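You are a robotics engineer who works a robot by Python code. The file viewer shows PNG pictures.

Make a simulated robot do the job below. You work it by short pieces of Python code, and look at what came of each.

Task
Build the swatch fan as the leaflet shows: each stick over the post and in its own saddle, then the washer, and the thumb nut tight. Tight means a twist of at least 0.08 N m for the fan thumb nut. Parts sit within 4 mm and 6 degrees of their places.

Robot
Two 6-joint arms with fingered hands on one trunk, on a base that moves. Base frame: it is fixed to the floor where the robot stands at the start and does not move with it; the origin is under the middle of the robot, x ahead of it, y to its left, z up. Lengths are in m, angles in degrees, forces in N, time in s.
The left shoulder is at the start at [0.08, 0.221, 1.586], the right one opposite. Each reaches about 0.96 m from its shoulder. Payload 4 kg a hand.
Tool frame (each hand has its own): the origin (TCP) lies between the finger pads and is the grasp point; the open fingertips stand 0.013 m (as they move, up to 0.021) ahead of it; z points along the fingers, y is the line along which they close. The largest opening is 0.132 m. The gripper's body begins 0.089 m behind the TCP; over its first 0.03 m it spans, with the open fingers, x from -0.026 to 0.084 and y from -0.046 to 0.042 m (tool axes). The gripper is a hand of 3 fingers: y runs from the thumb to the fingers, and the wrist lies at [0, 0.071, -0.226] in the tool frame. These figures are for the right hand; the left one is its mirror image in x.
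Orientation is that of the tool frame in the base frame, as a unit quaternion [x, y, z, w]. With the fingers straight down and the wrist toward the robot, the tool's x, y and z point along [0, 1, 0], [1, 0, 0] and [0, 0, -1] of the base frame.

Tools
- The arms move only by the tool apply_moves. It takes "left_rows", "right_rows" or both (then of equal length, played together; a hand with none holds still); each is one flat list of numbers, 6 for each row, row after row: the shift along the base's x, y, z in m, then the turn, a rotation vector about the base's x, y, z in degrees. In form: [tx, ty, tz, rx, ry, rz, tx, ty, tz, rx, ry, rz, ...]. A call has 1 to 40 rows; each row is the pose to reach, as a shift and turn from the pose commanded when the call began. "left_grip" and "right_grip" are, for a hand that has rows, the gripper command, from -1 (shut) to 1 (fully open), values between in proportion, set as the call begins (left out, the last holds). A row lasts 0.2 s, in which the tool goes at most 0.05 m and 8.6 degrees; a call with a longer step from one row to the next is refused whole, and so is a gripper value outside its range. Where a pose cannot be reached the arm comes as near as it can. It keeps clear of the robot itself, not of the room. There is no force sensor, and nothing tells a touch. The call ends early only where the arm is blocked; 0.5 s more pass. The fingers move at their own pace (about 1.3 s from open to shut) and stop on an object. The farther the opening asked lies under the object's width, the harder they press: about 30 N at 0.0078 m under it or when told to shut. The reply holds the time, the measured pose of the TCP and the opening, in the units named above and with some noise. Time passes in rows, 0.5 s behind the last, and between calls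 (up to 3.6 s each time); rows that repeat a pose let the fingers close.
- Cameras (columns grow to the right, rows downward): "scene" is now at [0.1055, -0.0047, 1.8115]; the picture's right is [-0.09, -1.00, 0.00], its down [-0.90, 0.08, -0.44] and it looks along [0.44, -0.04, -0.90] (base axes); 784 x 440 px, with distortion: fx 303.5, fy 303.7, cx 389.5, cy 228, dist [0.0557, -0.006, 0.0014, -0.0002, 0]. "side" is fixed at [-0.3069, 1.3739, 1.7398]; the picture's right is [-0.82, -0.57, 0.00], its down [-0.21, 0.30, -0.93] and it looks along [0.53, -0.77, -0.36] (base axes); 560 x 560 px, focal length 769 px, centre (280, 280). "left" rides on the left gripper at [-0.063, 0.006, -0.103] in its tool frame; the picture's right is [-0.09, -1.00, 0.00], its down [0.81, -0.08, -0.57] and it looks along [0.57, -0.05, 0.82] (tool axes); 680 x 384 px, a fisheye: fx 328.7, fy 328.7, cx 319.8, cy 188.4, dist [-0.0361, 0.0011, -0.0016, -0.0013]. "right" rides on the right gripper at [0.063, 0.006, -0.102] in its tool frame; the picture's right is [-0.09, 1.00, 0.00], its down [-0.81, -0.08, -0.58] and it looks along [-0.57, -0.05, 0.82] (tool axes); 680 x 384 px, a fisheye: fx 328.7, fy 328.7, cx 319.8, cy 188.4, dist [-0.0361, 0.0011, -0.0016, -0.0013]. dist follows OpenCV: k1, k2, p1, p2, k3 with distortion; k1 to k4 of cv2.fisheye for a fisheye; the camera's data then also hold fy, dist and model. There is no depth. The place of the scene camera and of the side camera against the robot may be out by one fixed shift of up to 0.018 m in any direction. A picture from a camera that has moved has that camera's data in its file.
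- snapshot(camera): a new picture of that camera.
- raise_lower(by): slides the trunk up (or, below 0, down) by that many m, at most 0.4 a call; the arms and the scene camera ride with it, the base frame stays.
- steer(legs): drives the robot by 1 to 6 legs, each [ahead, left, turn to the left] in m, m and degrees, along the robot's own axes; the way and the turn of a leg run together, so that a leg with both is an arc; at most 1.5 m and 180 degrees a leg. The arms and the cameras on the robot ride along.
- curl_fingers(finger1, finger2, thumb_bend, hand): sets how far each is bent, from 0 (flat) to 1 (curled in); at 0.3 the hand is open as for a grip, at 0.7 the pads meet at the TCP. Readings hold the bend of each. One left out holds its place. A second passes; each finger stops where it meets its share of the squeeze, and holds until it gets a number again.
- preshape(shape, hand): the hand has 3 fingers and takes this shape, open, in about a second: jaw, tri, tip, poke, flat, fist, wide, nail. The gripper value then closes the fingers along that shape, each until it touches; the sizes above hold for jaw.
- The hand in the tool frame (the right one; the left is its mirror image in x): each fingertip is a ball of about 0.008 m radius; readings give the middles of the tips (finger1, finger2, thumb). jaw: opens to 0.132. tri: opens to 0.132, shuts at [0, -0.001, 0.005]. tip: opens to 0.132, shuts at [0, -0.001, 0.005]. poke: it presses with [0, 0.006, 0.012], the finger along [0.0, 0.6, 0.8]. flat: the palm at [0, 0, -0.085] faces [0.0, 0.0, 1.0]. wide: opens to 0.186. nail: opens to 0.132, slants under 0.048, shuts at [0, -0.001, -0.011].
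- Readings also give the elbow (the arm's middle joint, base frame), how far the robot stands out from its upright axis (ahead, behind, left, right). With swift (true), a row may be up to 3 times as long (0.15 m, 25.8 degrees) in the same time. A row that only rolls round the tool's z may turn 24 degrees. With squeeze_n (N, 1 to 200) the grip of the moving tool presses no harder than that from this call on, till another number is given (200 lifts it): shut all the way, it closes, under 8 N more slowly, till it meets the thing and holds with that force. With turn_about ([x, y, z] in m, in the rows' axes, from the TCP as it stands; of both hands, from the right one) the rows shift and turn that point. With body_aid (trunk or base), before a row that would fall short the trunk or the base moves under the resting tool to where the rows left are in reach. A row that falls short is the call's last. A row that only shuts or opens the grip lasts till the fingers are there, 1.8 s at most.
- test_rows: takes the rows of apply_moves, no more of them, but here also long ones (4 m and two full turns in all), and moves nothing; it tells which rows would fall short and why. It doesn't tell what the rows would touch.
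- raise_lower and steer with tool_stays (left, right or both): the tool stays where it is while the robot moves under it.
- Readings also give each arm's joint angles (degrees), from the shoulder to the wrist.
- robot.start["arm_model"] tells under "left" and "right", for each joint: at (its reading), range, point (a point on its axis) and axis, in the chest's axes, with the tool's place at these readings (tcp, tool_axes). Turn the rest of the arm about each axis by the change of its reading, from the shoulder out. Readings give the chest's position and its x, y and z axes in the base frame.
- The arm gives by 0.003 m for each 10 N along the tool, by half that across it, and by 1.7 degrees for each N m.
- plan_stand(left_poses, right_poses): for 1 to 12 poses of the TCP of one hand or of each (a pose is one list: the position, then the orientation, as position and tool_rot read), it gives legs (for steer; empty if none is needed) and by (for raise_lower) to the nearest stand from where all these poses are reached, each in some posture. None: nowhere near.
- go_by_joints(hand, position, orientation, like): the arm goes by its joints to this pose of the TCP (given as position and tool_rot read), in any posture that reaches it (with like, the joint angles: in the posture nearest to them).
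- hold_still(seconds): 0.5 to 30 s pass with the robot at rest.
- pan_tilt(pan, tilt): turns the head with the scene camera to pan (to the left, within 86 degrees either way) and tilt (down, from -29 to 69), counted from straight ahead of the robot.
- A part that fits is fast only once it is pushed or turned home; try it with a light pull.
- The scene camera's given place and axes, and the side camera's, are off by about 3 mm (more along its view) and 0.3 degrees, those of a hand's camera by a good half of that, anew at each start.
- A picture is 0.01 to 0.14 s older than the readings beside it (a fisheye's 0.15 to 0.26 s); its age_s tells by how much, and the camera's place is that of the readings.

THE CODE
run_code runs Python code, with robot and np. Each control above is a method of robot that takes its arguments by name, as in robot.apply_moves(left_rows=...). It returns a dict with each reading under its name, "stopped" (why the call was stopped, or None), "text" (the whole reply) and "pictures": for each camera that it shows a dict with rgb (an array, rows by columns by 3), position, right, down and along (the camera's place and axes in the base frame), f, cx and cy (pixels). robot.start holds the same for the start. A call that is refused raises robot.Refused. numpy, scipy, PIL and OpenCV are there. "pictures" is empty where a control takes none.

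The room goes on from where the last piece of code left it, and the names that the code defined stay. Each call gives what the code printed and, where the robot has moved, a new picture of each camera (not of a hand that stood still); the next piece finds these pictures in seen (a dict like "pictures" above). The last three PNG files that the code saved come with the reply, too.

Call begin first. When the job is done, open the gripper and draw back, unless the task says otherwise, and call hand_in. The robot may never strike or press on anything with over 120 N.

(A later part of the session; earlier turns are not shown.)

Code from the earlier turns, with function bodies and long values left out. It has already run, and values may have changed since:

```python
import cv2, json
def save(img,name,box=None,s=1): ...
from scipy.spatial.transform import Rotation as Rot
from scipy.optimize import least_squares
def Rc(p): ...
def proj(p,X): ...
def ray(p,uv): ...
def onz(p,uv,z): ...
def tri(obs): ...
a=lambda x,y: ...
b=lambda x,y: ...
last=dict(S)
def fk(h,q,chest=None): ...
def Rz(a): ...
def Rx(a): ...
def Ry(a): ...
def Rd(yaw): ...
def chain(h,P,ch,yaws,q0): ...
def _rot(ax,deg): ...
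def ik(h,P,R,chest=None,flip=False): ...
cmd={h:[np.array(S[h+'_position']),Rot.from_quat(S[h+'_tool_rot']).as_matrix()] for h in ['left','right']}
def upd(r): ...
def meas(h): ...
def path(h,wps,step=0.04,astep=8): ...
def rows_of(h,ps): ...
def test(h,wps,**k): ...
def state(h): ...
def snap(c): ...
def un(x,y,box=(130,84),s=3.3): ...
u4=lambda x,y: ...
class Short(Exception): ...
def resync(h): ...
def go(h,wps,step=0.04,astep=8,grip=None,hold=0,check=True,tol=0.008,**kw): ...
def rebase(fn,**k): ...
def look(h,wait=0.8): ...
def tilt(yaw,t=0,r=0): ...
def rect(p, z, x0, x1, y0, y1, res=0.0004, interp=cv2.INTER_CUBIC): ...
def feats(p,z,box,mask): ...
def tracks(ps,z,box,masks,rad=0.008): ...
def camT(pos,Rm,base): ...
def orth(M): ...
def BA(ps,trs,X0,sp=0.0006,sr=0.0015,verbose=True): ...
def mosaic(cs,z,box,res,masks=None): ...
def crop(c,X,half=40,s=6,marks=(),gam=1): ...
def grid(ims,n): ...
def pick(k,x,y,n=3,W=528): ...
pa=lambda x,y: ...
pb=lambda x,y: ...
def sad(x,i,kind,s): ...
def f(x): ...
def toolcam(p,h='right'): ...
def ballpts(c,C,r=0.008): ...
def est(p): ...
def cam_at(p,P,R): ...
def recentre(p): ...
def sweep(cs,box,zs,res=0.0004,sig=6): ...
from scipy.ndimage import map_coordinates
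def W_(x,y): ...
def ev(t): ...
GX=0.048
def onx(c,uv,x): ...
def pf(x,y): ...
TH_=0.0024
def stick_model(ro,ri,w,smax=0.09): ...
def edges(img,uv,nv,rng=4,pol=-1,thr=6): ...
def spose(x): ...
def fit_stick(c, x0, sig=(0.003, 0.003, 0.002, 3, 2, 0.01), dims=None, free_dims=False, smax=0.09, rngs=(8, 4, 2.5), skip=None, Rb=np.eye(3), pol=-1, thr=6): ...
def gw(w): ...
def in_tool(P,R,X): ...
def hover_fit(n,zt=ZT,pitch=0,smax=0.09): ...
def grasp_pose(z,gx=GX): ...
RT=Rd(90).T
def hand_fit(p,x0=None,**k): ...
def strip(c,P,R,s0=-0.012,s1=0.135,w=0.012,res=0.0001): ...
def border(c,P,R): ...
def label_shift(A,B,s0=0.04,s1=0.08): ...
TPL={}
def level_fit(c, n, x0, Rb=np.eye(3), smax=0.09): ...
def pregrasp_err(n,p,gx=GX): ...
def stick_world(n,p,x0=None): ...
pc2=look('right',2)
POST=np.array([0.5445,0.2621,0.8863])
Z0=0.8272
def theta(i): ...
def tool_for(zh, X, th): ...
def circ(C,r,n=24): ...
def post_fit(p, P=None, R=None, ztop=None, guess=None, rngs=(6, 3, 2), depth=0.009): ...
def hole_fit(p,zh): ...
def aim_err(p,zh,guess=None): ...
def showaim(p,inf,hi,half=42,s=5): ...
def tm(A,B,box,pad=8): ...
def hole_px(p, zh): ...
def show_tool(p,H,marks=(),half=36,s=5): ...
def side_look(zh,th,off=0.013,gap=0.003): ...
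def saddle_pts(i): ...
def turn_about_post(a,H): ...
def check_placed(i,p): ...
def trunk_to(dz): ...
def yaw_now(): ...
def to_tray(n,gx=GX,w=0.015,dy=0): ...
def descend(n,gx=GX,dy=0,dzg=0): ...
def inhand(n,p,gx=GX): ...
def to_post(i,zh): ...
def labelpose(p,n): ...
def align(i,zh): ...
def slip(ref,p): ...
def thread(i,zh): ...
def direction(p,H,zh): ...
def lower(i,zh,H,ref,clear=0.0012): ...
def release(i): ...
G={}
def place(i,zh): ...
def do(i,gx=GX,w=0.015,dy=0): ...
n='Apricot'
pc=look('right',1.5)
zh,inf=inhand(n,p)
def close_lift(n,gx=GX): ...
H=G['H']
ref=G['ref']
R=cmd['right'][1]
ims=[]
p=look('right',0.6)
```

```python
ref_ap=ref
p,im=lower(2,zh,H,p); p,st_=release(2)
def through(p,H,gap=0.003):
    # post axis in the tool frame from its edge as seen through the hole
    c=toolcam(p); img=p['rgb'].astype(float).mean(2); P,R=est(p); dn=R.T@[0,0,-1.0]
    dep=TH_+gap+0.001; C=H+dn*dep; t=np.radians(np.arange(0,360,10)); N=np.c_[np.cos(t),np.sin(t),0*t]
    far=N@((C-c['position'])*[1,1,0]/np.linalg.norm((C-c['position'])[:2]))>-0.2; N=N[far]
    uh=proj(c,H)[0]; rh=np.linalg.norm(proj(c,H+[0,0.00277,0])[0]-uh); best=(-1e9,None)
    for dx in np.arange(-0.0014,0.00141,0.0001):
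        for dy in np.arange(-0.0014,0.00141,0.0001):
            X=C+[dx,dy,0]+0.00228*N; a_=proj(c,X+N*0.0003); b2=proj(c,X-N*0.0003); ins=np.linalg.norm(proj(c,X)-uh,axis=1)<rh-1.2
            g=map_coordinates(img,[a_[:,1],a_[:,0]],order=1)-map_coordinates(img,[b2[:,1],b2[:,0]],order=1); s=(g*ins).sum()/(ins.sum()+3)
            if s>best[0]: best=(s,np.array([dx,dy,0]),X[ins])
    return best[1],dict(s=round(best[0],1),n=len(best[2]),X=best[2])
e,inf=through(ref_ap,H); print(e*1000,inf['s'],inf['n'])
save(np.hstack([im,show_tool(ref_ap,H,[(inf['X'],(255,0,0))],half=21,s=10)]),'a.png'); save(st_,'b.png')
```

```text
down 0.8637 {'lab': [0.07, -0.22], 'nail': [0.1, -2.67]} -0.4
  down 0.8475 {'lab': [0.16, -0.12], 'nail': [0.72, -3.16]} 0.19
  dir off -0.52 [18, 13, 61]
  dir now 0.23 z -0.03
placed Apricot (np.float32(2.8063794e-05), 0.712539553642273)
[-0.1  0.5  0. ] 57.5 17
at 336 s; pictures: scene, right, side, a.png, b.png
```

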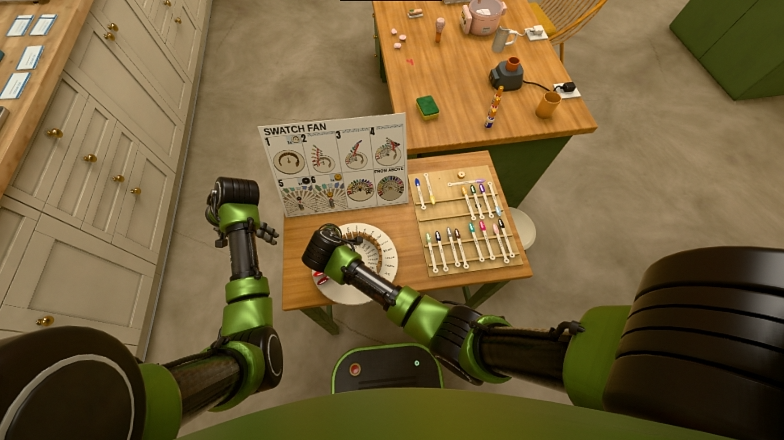

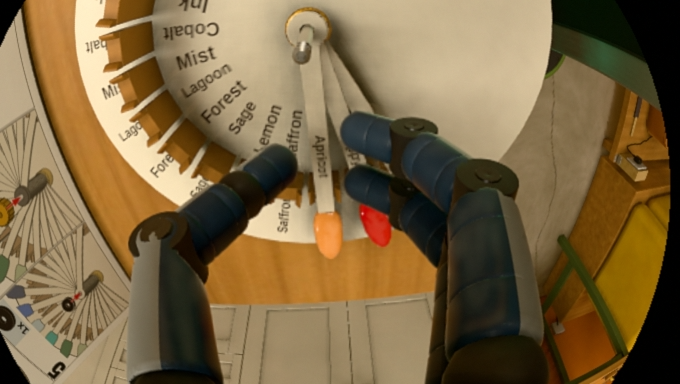

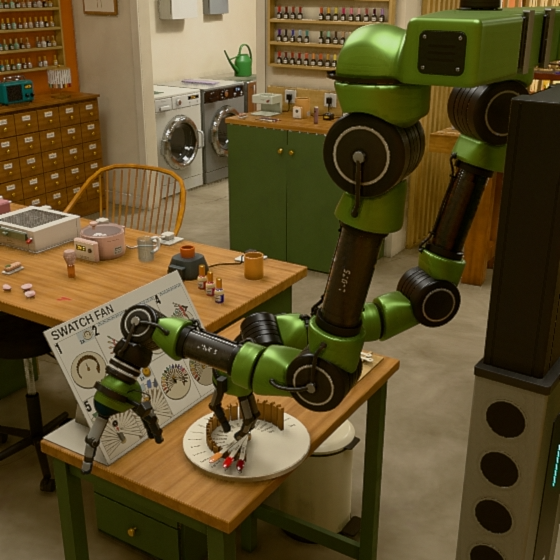

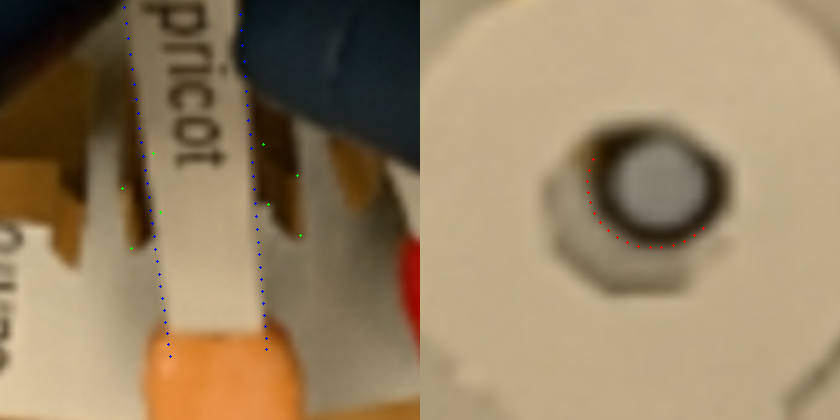

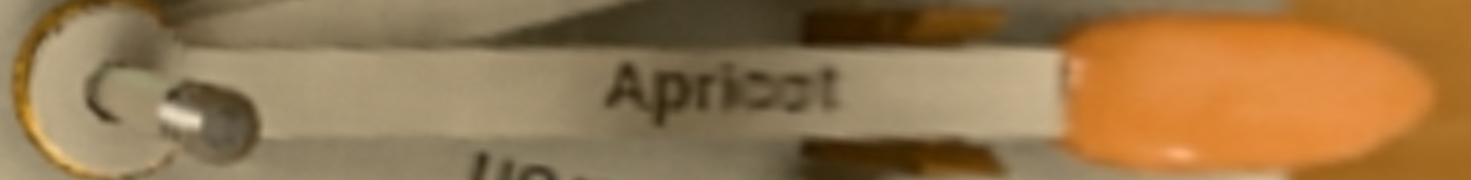

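```python
def align(i,zh):
    e,H,im0,p=side_look(zh,theta(i))
    assert abs(np.linalg.norm(e)-0.013)<0.004
    go('right',[(cmd['right'][0]+np.r_[e,0],cmd['right'][1])],step=0.005)
    for k in range(5):
        p=look('right',0.7); H2,hi=hole_px(p,np.r_[H,zh[3:]]); d=H2-H
        if np.linalg.norm(d)>0.00035: H=H2+[0.00008,0.00012,0]
        e,inf=through(p,H); print('  hole moved',(d[:2]*1000).round(2),hi['n'],'post err',(e[:2]*1000).round(2),inf['s'],inf['n'])
        if abs(e[1])<0.00025 and abs(e[0])<0.00035: break
        assert k<4 and inf['s']>8,'no alignment'
        go('right',[(cmd['right'][0]+cmd['right'][1]@(e*[0.7,0.85,0]),cmd['right'][1])])
    return H,p,[im0,show_tool(p,H,[(hi['X'],(0,0,255)),(inf['X'],(255,0,0))],half=21,s=10)]
def thread(i,zh):
    H,ref,ims=align(i,zh)
    go('right',[(cmd['right'][0]-[0,0,0.009],cmd['right'][1])],step=0.0015)
    p=look('right',0.6); s=slip(ref,p); print('threaded?',s); ims.append(show_tool(p,H,half=21,s=10))
    return H,ref,p,ims,s
do(3)
```

```text
Saffron world [ 660.3847 -139.1774  820.7902] [4.85 0.  ] [30, 24, 106] 0.27 0.9
Saffron world [ 661.3455 -139.965   820.4107] [4.8 0. ] [34, 24, 102] 0.32 0.85
  corr [ 0.01 -0.12 -2.04]
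Saffron world [ 660.4774 -140.0748  819.9545] [4.77 0.  ] [35, 23, 102] 0.28 0.86
  corr [ 0.18 -0.12 -0.14]
in hand [47.88 -0.82 -0.29] 1.28 [33, 23, 87] 0.83 w 0.0053
post [543.92 261.86] 29 / 31 hole [47.62 -0.88] 23 2.98 z err -0.71
  hole moved [-0.04 -0.  ] 21 post err [-0.4  0.4] 52.6 17
  hole moved [-0.03 -0.01] 22 post err [-0.4  0.3] 52.2 17
  hole moved [-0.01  0.05] 19 post err [0.5 0.1] 62.2 17
  hole moved [0.   0.03] 19 post err [0.5 0.1] 67.8 17
  hole moved [-0.08  0.06] 19 post err [-0.6 -0.6] 58.8 18
Traceback (most recent call last):
  File "code60", line 15, in do
    n=NAMES[i]; to_tray(n,gx,w,dy); G['pre']=descend(n,gx,dy); zh,pl=close_lift(n,gx); G['zh']=zh; place(i,zh)
                                                                                                   ~~~~~^^^^^^
  File "code60", line 9, in place
    to_post(i,zh); H,ref,p,ims,s=thread(i,zh); G.update(H=H,ref=ref,ims=ims); save(np.hstack(ims),'a.png')
                                 ~~~~~~^^^^^^
  File "code65", line 15, in thread
    H,ref,ims=align(i,zh)
              ~~~~~^^^^^^
  File "code65", line 11, in align
    assert k<4 and inf['s']>8,'no alignment'
           ^^^^^^^^^^^^^^^^^^
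AssertionError: no alignment
at 363 s; pictures: scene, right, side
```

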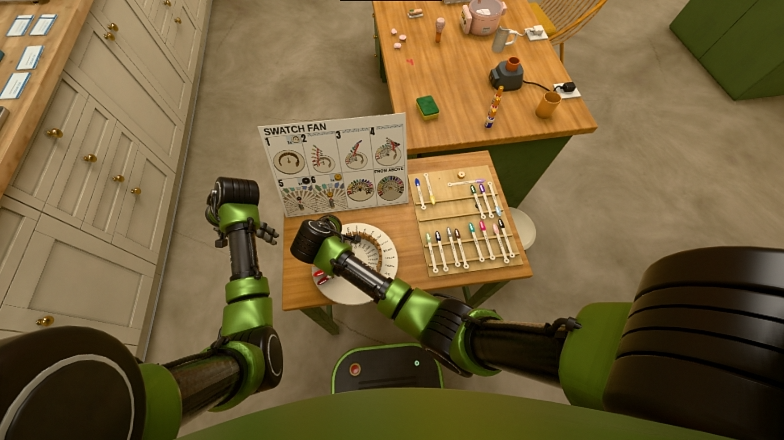

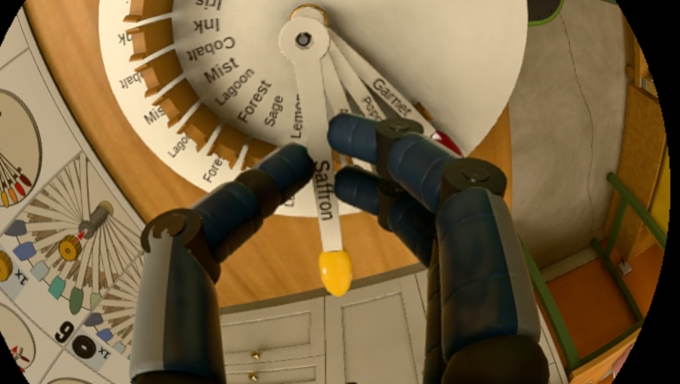

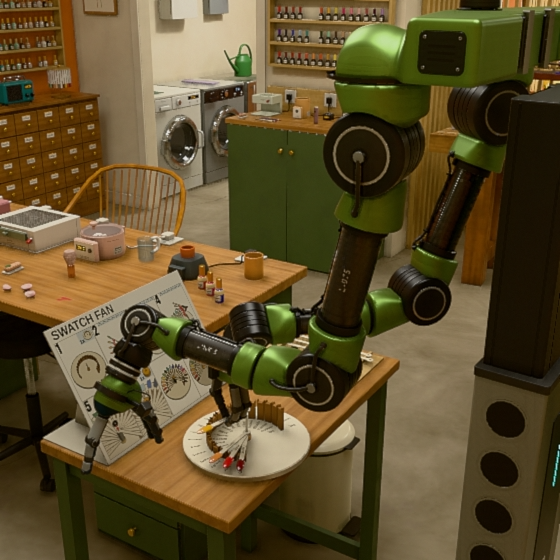

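```python
def refine(H,zh):
    for k in range(9):
        p=look('right',0.7); H2,hi=hole_px(p,np.r_[H,zh[3:]]); d=H2-H
        if np.linalg.norm(d)>0.00035: H=H2+[0.00005,0.00005,0]
        e,inf=through(p,H); print('  hole',(d[:2]*1000).round(1),hi['n'],'err',(e[:2]*1000).round(1),inf['s'],inf['n'])
        if np.linalg.norm(e)<0.00043+0.00004*k: break
        assert k<8 and inf['s']>8,'no alignment'
        go('right',[(cmd['right'][0]+cmd['right'][1]@(e*0.7),cmd['right'][1])])
    return H,p,show_tool(p,H,[(hi['X'],(0,0,255)),(inf['X'],(255,0,0))],half=21,s=10)
def align(i,zh):
    e,H,im0,p=side_look(zh,theta(i))
    assert abs(np.linalg.norm(e)-0.013)<0.004
    go('right',[(cmd['right'][0]+np.r_[e,0],cmd['right'][1])],step=0.005)
    H,p,im=refine(H,zh); return H,p,[im0,im]
def thread(i,zh):
    H,ref,ims=align(i,zh)
    go('right',[(cmd['right'][0]-[0,0,0.008],cmd['right'][1])],step=0.0015)
    p=look('right',0.6); s=slip(ref,p); print('threaded?',s)
    if s['nail'][1]<-2:
        P,R=cmd['right']; go('right',[(P+R@d,R) for d in np.array([[0,7,0],[5,0,0],[0,-7,0],[-5,0,0],[0,7,0],[0,0,0]])*1e-4]); p=look('right',0.5); s=slip(ref,p); print(' wiggled',s)
        assert s['nail'][1]>-7,'not threaded'
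    go('right',[(cmd['right'][0]-[0,0,0.003],cmd['right'][1])],step=0.001)
    p2=look('right',0.5); s=slip(p,p2); print(' further',s)
    ims.append(show_tool(p2,H,half=21,s=10))
    return H,p2,p2,ims,s
def place(i,zh,moved=False):
    if not moved: to_post(i,zh)
    H,ref,p,ims,s=thread(i,zh); G.update(H=H,ref=ref,ims=ims); save(np.hstack(ims),'a.png')
    assert s['nail'][1]>-2.2 and abs(s['lab'][1])<1.5,'not threaded'
    p,im=lower(i,zh,H,ref); p,st_=release(i)
    top=np.hstack(ims+[im]); st_=cv2.resize(st_,(top.shape[1],int(st_.shape[0]*top.shape[1]/st_.shape[1])))
    save(np.vstack([top,st_]),'a.png',None,0.8)
place(3,G['zh'],True)
```

```text
post [543.97 262.18] 29 / 31 hole [47.62 -0.89] 21 2.96 z err 0.16
  hole [-0. -0.] 22 err [-0.4  0.3] 51.4 17
  hole [-0. -0.] 22 err [-0.4  0.3] 56.4 17
  hole [-0.  -0.1] 17 err [0.6 0.1] 61.6 16
  hole [0.  0.1] 21 err [0.6 0.1] 60.2 16
  hole [ 0.  -1.2] 21 err [-0.6  0.1] 62.7 17
  hole [-0.1 -0.2] 20 err [-0.6  0.2] 62.9 17
  hole [-0.1  0.2] 17 err [-0.6  0.1] 62.5 17
threaded? {'lab': [0.71, -0.7], 'nail': [-0.19, -6.99]}
 wiggled {'lab': [0.72, -0.15], 'nail': [0.13, -5.85]}
 further {'lab': [-0.04, 0.02], 'nail': [0.32, 0.78]}
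  down 0.8652 {'lab': [-0.33, 3.72], 'nail': [-0.9, -7.25]} 0.37
Traceback (most recent call last):
  File "code66", line 34, in <module>
    place(3,G['zh'],True)
    ~~~~~^^^^^^^^^^^^^^^^
  File "code66", line 31, in place
    p,im=lower(i,zh,H,ref); p,st_=release(i)
         ~~~~~^^^^^^^^^^^^
  File "code58", line 10, in lower
    assert abs(s['nail'][1])<5 and abs(s['lab'][1])<3,'slip'
           ^^^^^^^^^^^^^^^^^^^^^^^^^^^^^^^^^^^^^^^^^^
AssertionError: slip
at 381 s; pictures: scene, right, side, a.png
```

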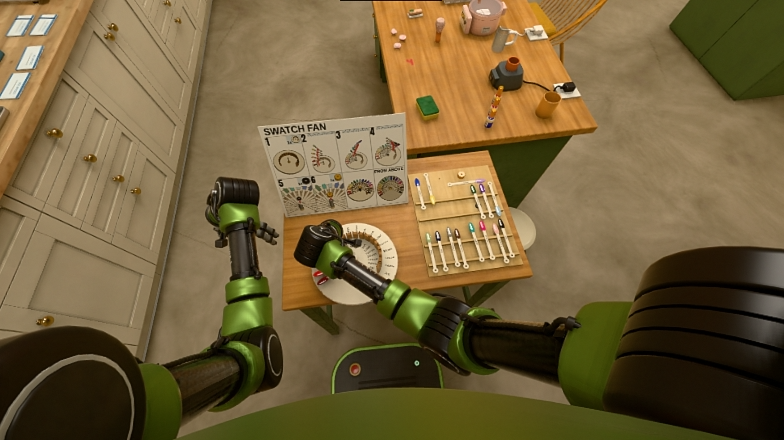

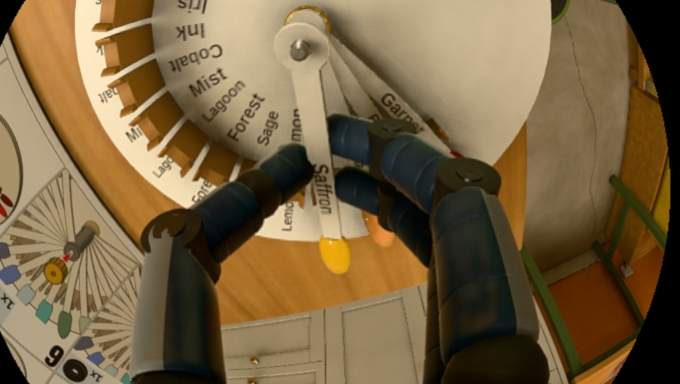

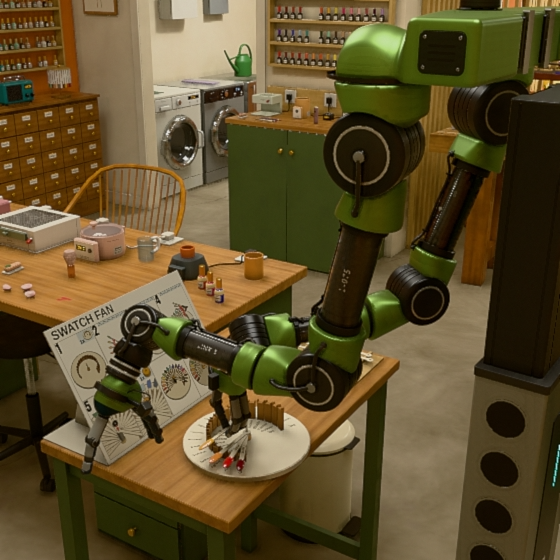

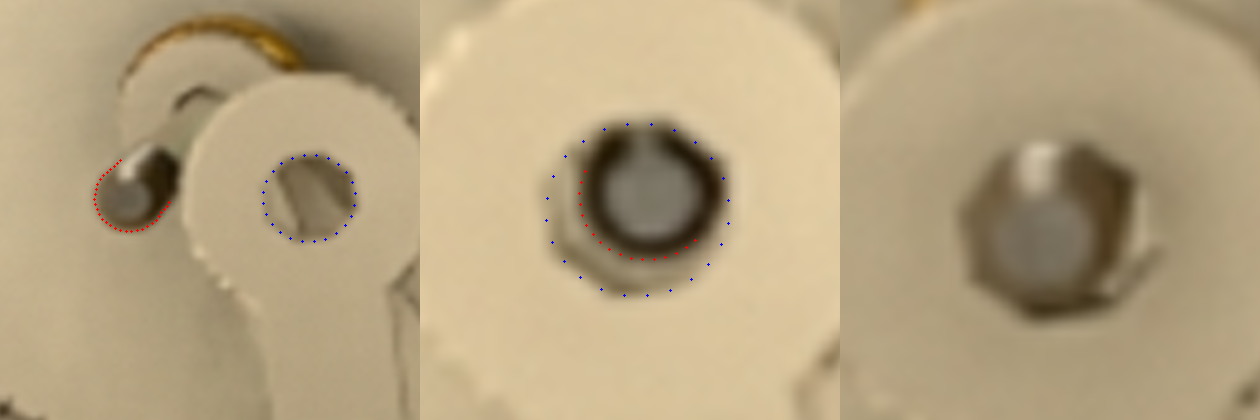

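```python
def pitch_fit(p,n,zh0,gx=GX):
    # assume the stick still passes the grip point; find the pitch from ring and label
    c=toolcam(p); best=None
    for a_ in np.arange(-4,24,1.0):
        z=np.array(zh0[:6]); z[4]=a_; Rs=RT@spose(z)[1]; Gp=np.array([0,zh0[1]+zh0[0]*np.radians(zh0[3]),zh0[2]]); z[:3]=Gp-Rs[:,0]*zh0[0]
        zz,inf=fit_stick(c,z,sig=(.002,.002,1e-6,2,1e-3,1e-3),Rb=RT,rngs=(6,3),pol=0,skip=(0.01,0.03)); P,R=spose(zz); sh,q=label_shift(TPL[n],strip(c,P,RT@R,w=0.009))
        sc_=abs(sh)*1000+(1-q)*3
        if best is None or sc_<best[0]: best=(sc_,zz,q,sh)
    return best
p=look('right'); b_=pitch_fit(p,'Saffron',G['zh']); print(b_[1][:3]*1000,b_[1][3:6],b_[2:])
P,R=est(p); xy,inf=post_fit(p,P,R,depth=0.004); print('post in tool',R.T@(np.r_[xy,P[2]]-P)*1000,inf['n'],'free hole',G['H']*1000,P[2])
save(np.hstack([show_tool(p,b_[1][:3],[((inf['X']-P)@R,(255,0,0))],half=35,s=10),cv2.resize(p['rgb'][0:350,150:500],None,fx=2,fy=2)]),'a.png')
```

```text
[46.4629 -2.1858 -5.2988] [2.7291 6.     0.    ] (0.4752563238143921, np.float32(-2.9951021e-05))
post in tool [47.7234 -1.4195  0.0139] 25 free hole [47.673  -2.0488 -0.2937] 0.8655267926558207
at 382 s; pictures: scene, side, a.png
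```

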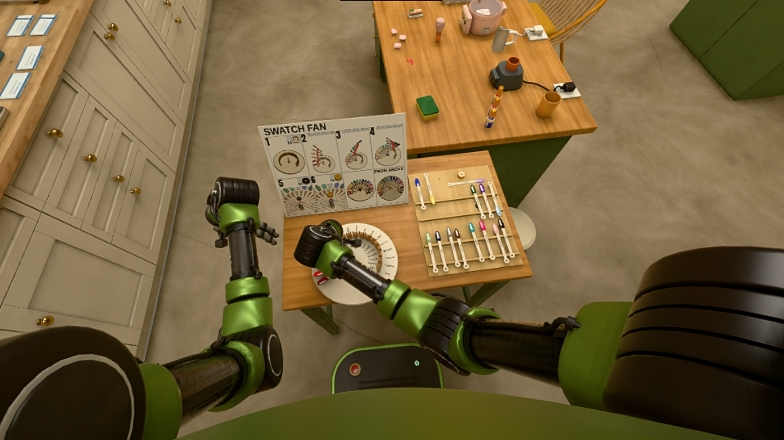

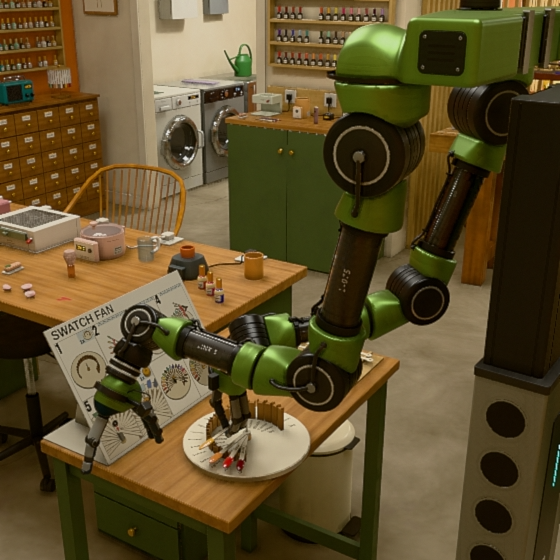

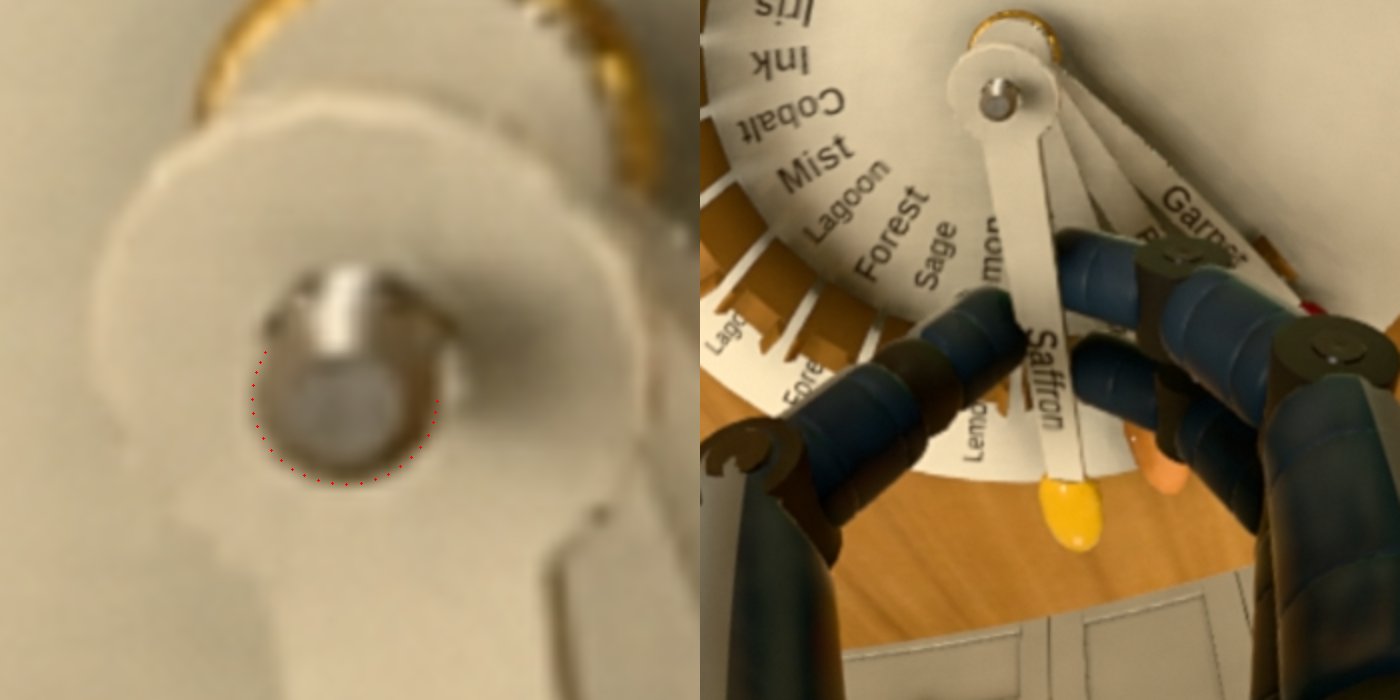

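```python
c=toolcam(p)
def two_ray(c,uv_ring,uv_b,zc):
    d1=ray(c,uv_ring)[0]; d2=ray(c,uv_b)[0]; o=c['position']
    def f(t):
        A=o+d1*t[0]; B=o+d2*t[1]; s=(A[0]-0)/(A[0]-B[0]); return [np.linalg.norm(A-B)-0.094,(A+(B-A)*s)[2]-zc]
    t=least_squares(f,[0.1,0.15]).x; A=o+d1*t[0]; B=o+d2*t[1]; return A,B,np.degrees(np.arcsin((B-A)[2]/0.094))
for zc in (-0.002,-0.001,0,0.001): print(zc,two_ray(c,(301.5,46.5),(331.5,239.3),zc))
print(np.linalg.norm(ray(c,(301.5-27.5,46.5))-ray(c,(301.5+27.5,46.5))), 0.01672/np.linalg.norm(ray(c,(301.5-27.5,46.5))-ray(c,(301.5+27.5,46.5))))
```

```text
-0.002 (array([ 0.0475, -0.0011, -0.0108]), array([-0.0449,  0.001 ,  0.0063]), np.float64(10.462388117899827))
-0.001 (array([ 0.0472, -0.0012, -0.0091]), array([-0.0454,  0.001 ,  0.0068]), np.float64(9.749456993090837))
0 (array([ 0.0469, -0.0013, -0.0075]), array([-0.0459,  0.001 ,  0.0073]), np.float64(9.033019428028163))
0.001 (array([ 0.0467, -0.0014, -0.0058]), array([-0.0463,  0.0009,  0.0078]), np.float64(8.312582884103737))
0.16311982405166636 0.10250133665362542
at 382 s; pictures: none, as the robot has not moved
```

```python
Hr=np.array([0.0472,-0.0013,-0.0085]); P,R=cmd['right']; C=P+R@Hr
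Q=Rot.from_rotvec(-np.radians(8)*R[:,1]).as_matrix(); sh_=R@[0.0004,0.0003,0]
wps=[]
for f_ in (0.25,0.5,0.75,1):
    Qf=Rot.from_rotvec(-np.radians(8*f_)*R[:,1]).as_matrix(); wps.append((C+sh_*f_+Qf@(P-C),Qf@R))
print((wps[-1][0]-P)*1000)
ref=p; go('right',wps); p1=look('right'); print(slip(ref,p1))
def nailpos(p,hue):
    hsv=cv2.cvtColor(p['rgb'],cv2.COLOR_RGB2HSV); m=(hsv[...,1]>190)&(hsv[...,2]>170)&(abs(hsv[...,0].astype(int)-hue)<5); m[:215]=0; m[:,:300]=0; m[:,360:]=0; v,u=np.nonzero(m); return u.mean().round(1),v.mean().round(1)
go('right',[(cmd['right'][0]-[0,0,0.005],cmd['right'][1])],step=0.001); p2=look('right'); print(slip(p1,p2))
save(np.hstack([q['rgb'][0:310,230:410] for q in (ref,p1,p2)]),'a.png',None,2.5)
```

```text
[-0.2234  0.3806  6.6517]
{'lab': [-9.04, -5.12], 'nail': [12.23, -4.03]}
{'lab': [-1.16, 1.66], 'nail': [-4.16, -4.53]}
at 386 s; pictures: scene, right, side, a.png
```

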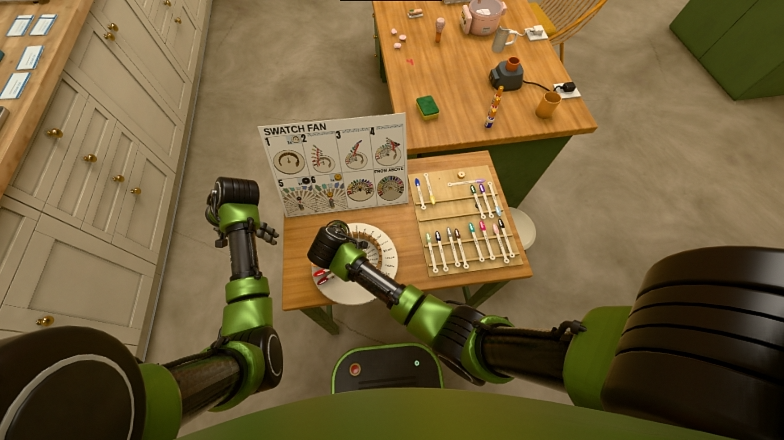

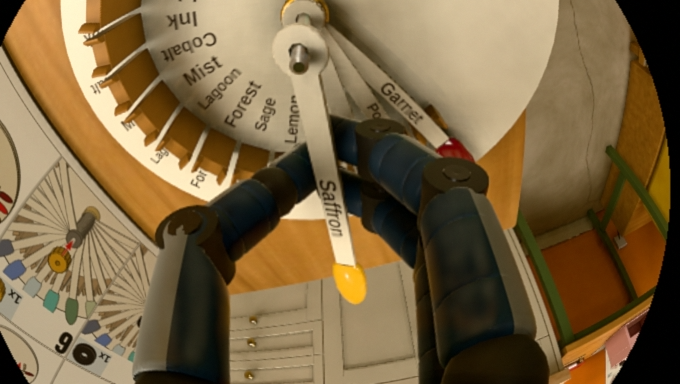

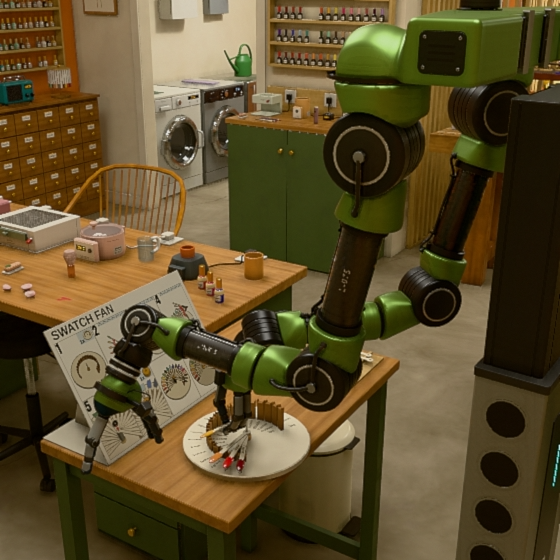

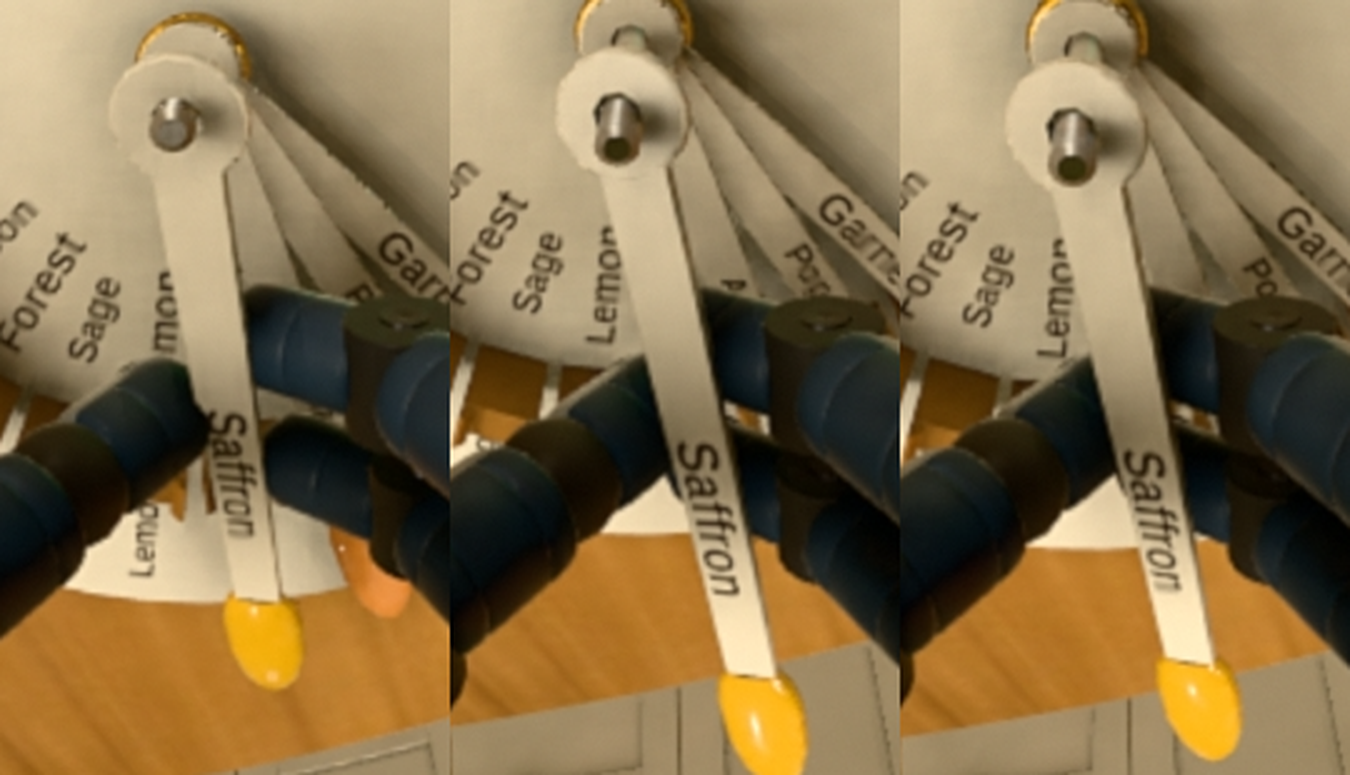

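```python
def find_border(p,hue,box=(300,215,380,320)):
    hsv=cv2.cvtColor(p['rgb'],cv2.COLOR_RGB2HSV); m=((hsv[...,1]>190)&(hsv[...,2]>170)&(abs(hsv[...,0].astype(int)-hue)<4)).astype(np.uint8)
    return m
def onpost(p,uv_ring,uv_b):
    P,R=est(p); c=cam_at(p,P,R); xy,inf=post_fit(p,P,R,depth=0.005); P=P+np.r_[POST[:2]-xy,0]; c=cam_at(p,P,R)
    zs=np.arange(0.83,0.89,0.0002); X=np.c_[np.tile(POST[:2],(len(zs),1)),zs]; k=np.linalg.norm(proj(c,X)-uv_ring,axis=1).argmin(); A=X[k]
    d=ray(c,uv_b)[0]; ts=np.arange(0.08,0.25,0.0001); B=c['position']+np.outer(ts,d); e=np.abs(np.linalg.norm(B-A,axis=1)-0.094); e[B[:,2]>A[2]+0.03]=1; B=B[e.argmin()]
    print('ring z',round(A[2],4),'dir',round(np.degrees(np.arctan2(*(B-A)[1::-1])),1),'tilt',round(np.degrees(np.arcsin((A-B)[2]/0.094)),1),'post n',inf['n'],(xy-POST[:2])*1000)
    return A,B
A,B=onpost(p2,(230+(1076-900)/2.5,127/2.5),(230+(1186-900)/2.5,661/2.5)); print(theta(3),cmd['right'][0],last['right_fingertips'])
```

```text
ring z 0.8734 dir 82.4 tilt -5.2 post n 26 [-0.8281  0.1851]
78.86 [0.5525 0.3093 0.8668] [[0.0118, 0.0034, 0.0051], [-0.0119, 0.0038, 0.0052], [0.0006, -0.0038, 0.0043]]
at 386 s; pictures: none, as the robot has not moved
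```

```python
P,R=cmd['right']; C=np.r_[POST[:2],P[2]]; a_=-3.5
go('right',[(C+Rz(a_)@(P-C),Rz(a_)@R)],astep=1)
ims=[]
for k in range(3):
    go('right',[(cmd['right'][0]-[0,0,0.004],cmd['right'][1])],step=0.001); q=look('right',0.5); ims.append(q)
save(np.hstack([q['rgb'][0:310,230:410] for q in ims]),'a.png',None,2.5)
```

```text
at 392 s; pictures: scene, right, side, a.png
```

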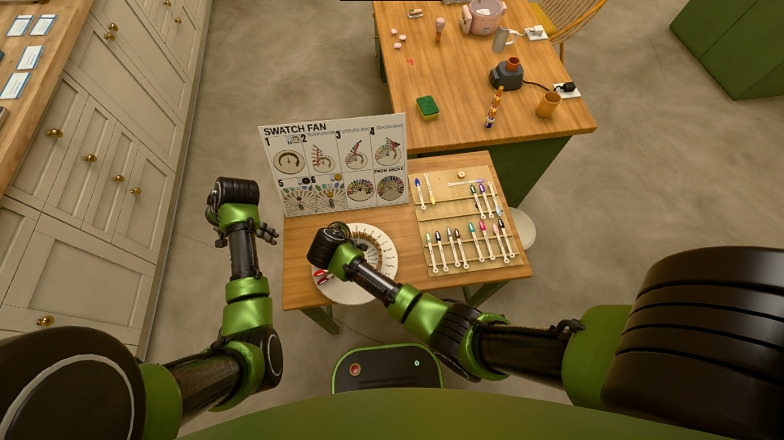

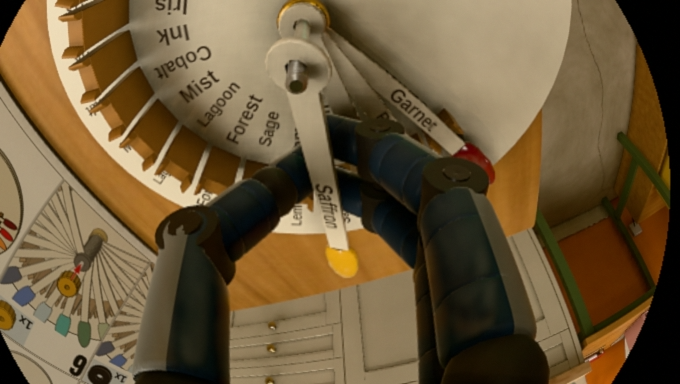

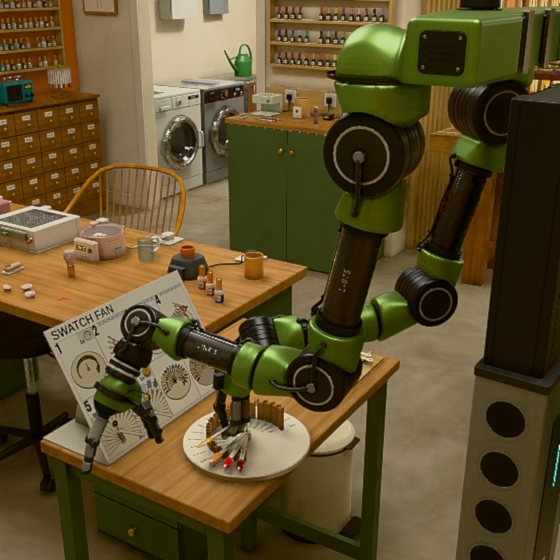

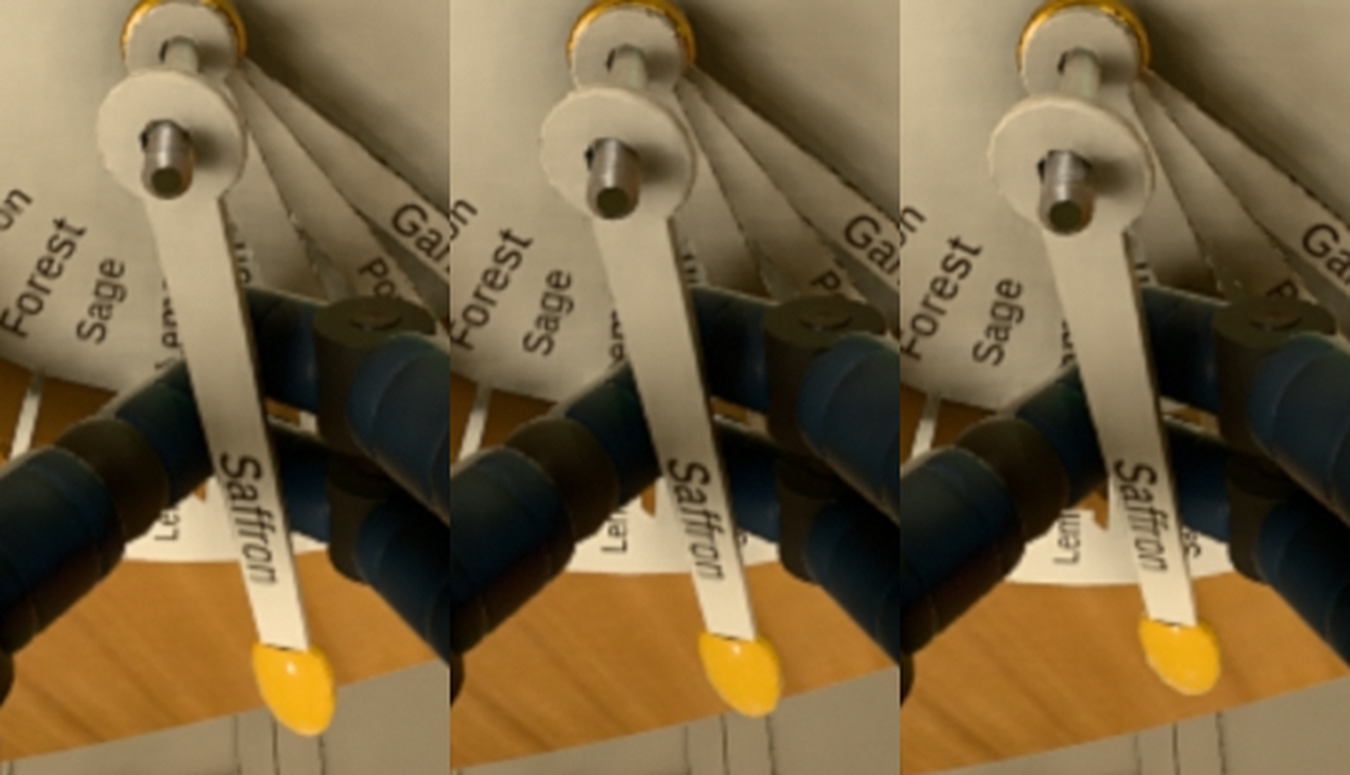

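```python
for q,x0,ur,ub in ((ims[0],0,(165,138),(284,647)),(ims[1],450,(612,158),(731,636)),(ims[2],900,(1065,170),(1168,623))):
    onpost(q,(230+(ur[0]-x0)/2.5,ur[1]/2.5),(230+(ub[0]-x0)/2.5,ub[1]/2.5))
print(cmd['right'][0])
save(show_tool(ims[2],[0.045,-0.002,-0.018],half=45,s=10),'a.png')
```

```text
ring z 0.8744 dir 78.7 tilt 0.5 post n 26 [ 0.5492 -0.0835]
ring z 0.8754 dir 78.7 tilt 4.3 post n 26 [ 0.4363 -0.0197]
ring z 0.876 dir 77.0 tilt 9.2 post n 26 [-0.2115 -0.0123]
[0.5553 0.3087 0.8548]
at 392 s; pictures: a.png
```

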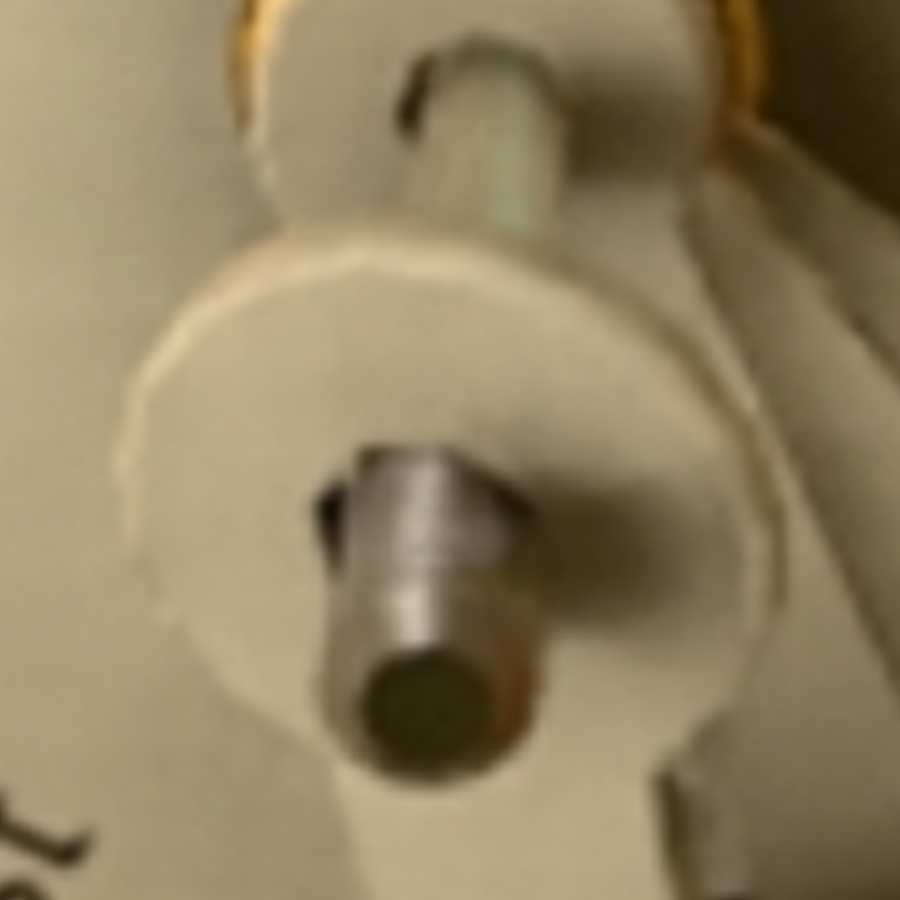

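```python
P,R=cmd['right']; C=np.r_[POST[:2],P[2]]; a_=0.8
go('right',[(C+Rz(a_)@(P-C),Rz(a_)@R)],astep=1)
go('right',[tuple(cmd['right'])],grip=gw(0.024),hold=4)
q=look('right',1.0); save(q['rgb'][0:310,180:460],'a.png',None,3)
```

```text
at 396 s; pictures: scene, right, side, a.png
```

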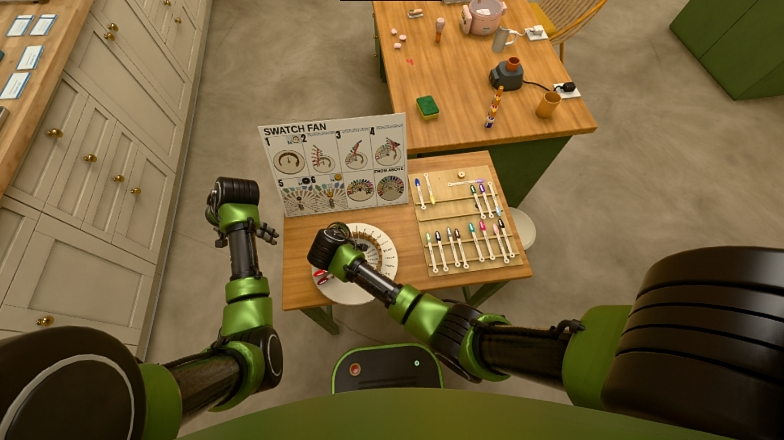

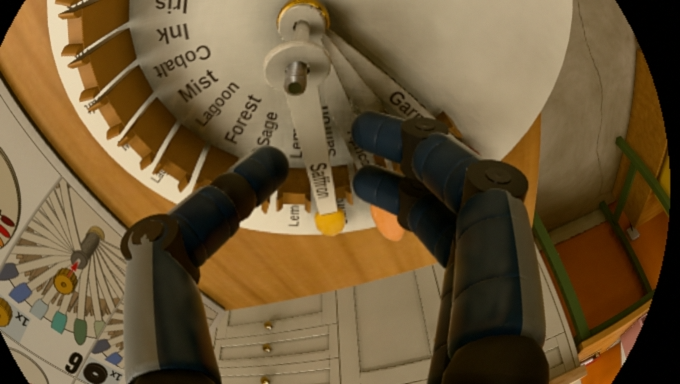

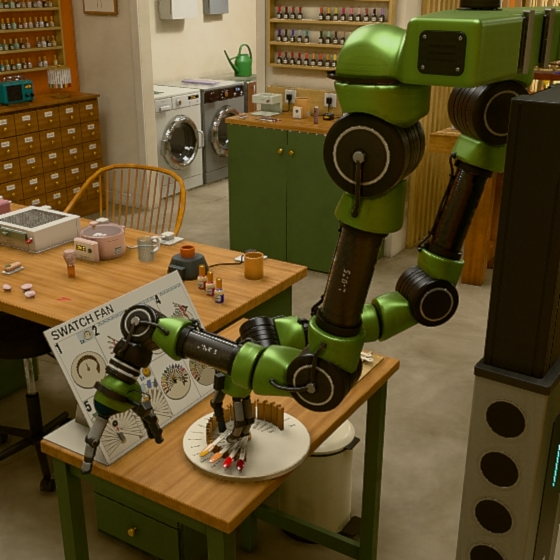

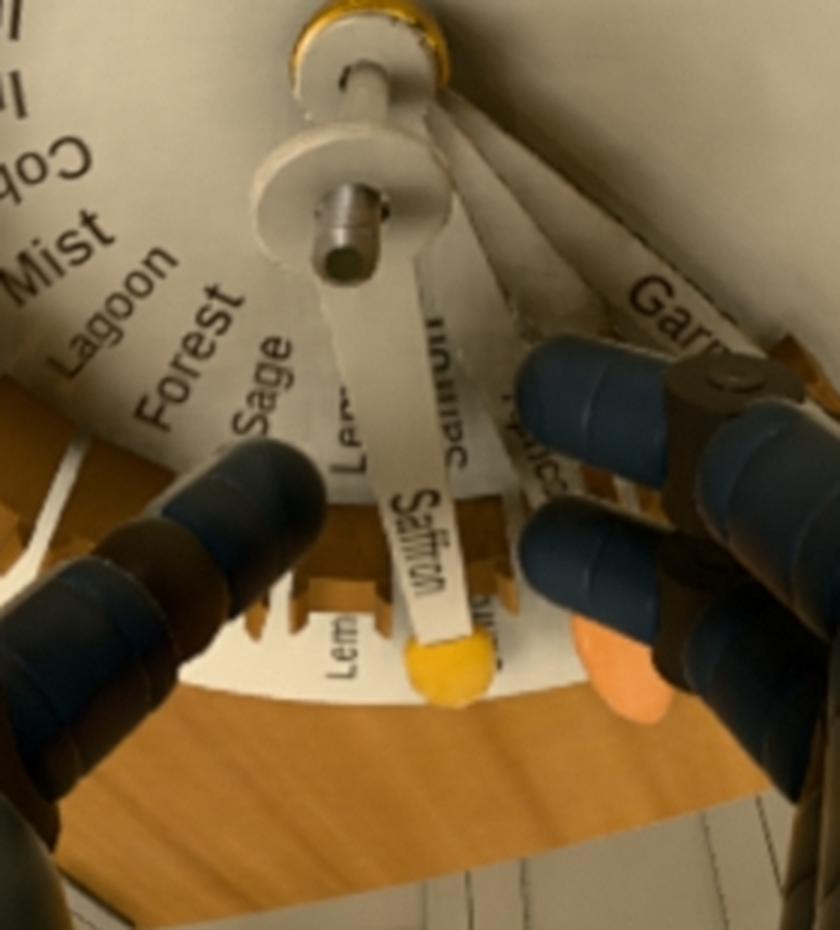

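```python
A,B=onpost(q,(180+350/3,205/3),(180+447/3,640/3))
u=(B-A)/0.094
for r_ in (0.0786,0.086):
    s=r_/np.linalg.norm(u[:2]); X=A+u*s; print(r_,'underside z',round(X[2]-0.0026,4),'lateral',round((X-np.r_[POST[:2],0])@ev(theta(3)+90)*1000,1),'ear top',0.8321+0.0072,'floor',Z0+0.0072)
print(est(q)[0],np.degrees(Rot.from_matrix(est(q)[1]@Rd(theta(3)+90).T).as_rotvec()))
```

```text
ring z 0.8748 dir 76.4 tilt 20.4 post n 27 [ 0.1647 -0.1099]
0.0786 underside z 0.8429 lateral -3.4 ear top 0.8392999999999999 floor 0.8344
0.086 underside z 0.8402 lateral -3.7 ear top 0.8392999999999999 floor 0.8344
[0.5554 0.3086 0.8546] [ 7.4074 -1.704  -4.0945]
at 396 s; pictures: none, as the robot has not moved
```

```python
recentre(q)
th=theta(3); Rt=Rz(th)@Ry(18)@Rd(90); Gm=np.r_[POST[:2],A[2]-0.0013]+0.048*(Rz(th)@Ry(20.4))[:,0]
Pt=Gm-Rt@[0,0,0.003]; print(Pt,cmd['right'][0])
go('right',[(Pt,Rt)],step=0.003,astep=2)
q1=look('right',0.5)
go('right',[tuple(cmd['right'])],grip=gw(0.0105),hold=4)
q2=look('right',0.5); print(last['right_gripper_width'])
save(np.hstack([q_['rgb'][0:310,200:440] for q_ in (q1,q2)]),'a.png',None,3)
```

```text
[0.5534 0.3072 0.8596] [0.5554 0.3086 0.8546]
0.0104
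at 402 s; pictures: scene, right, side, a.png
```

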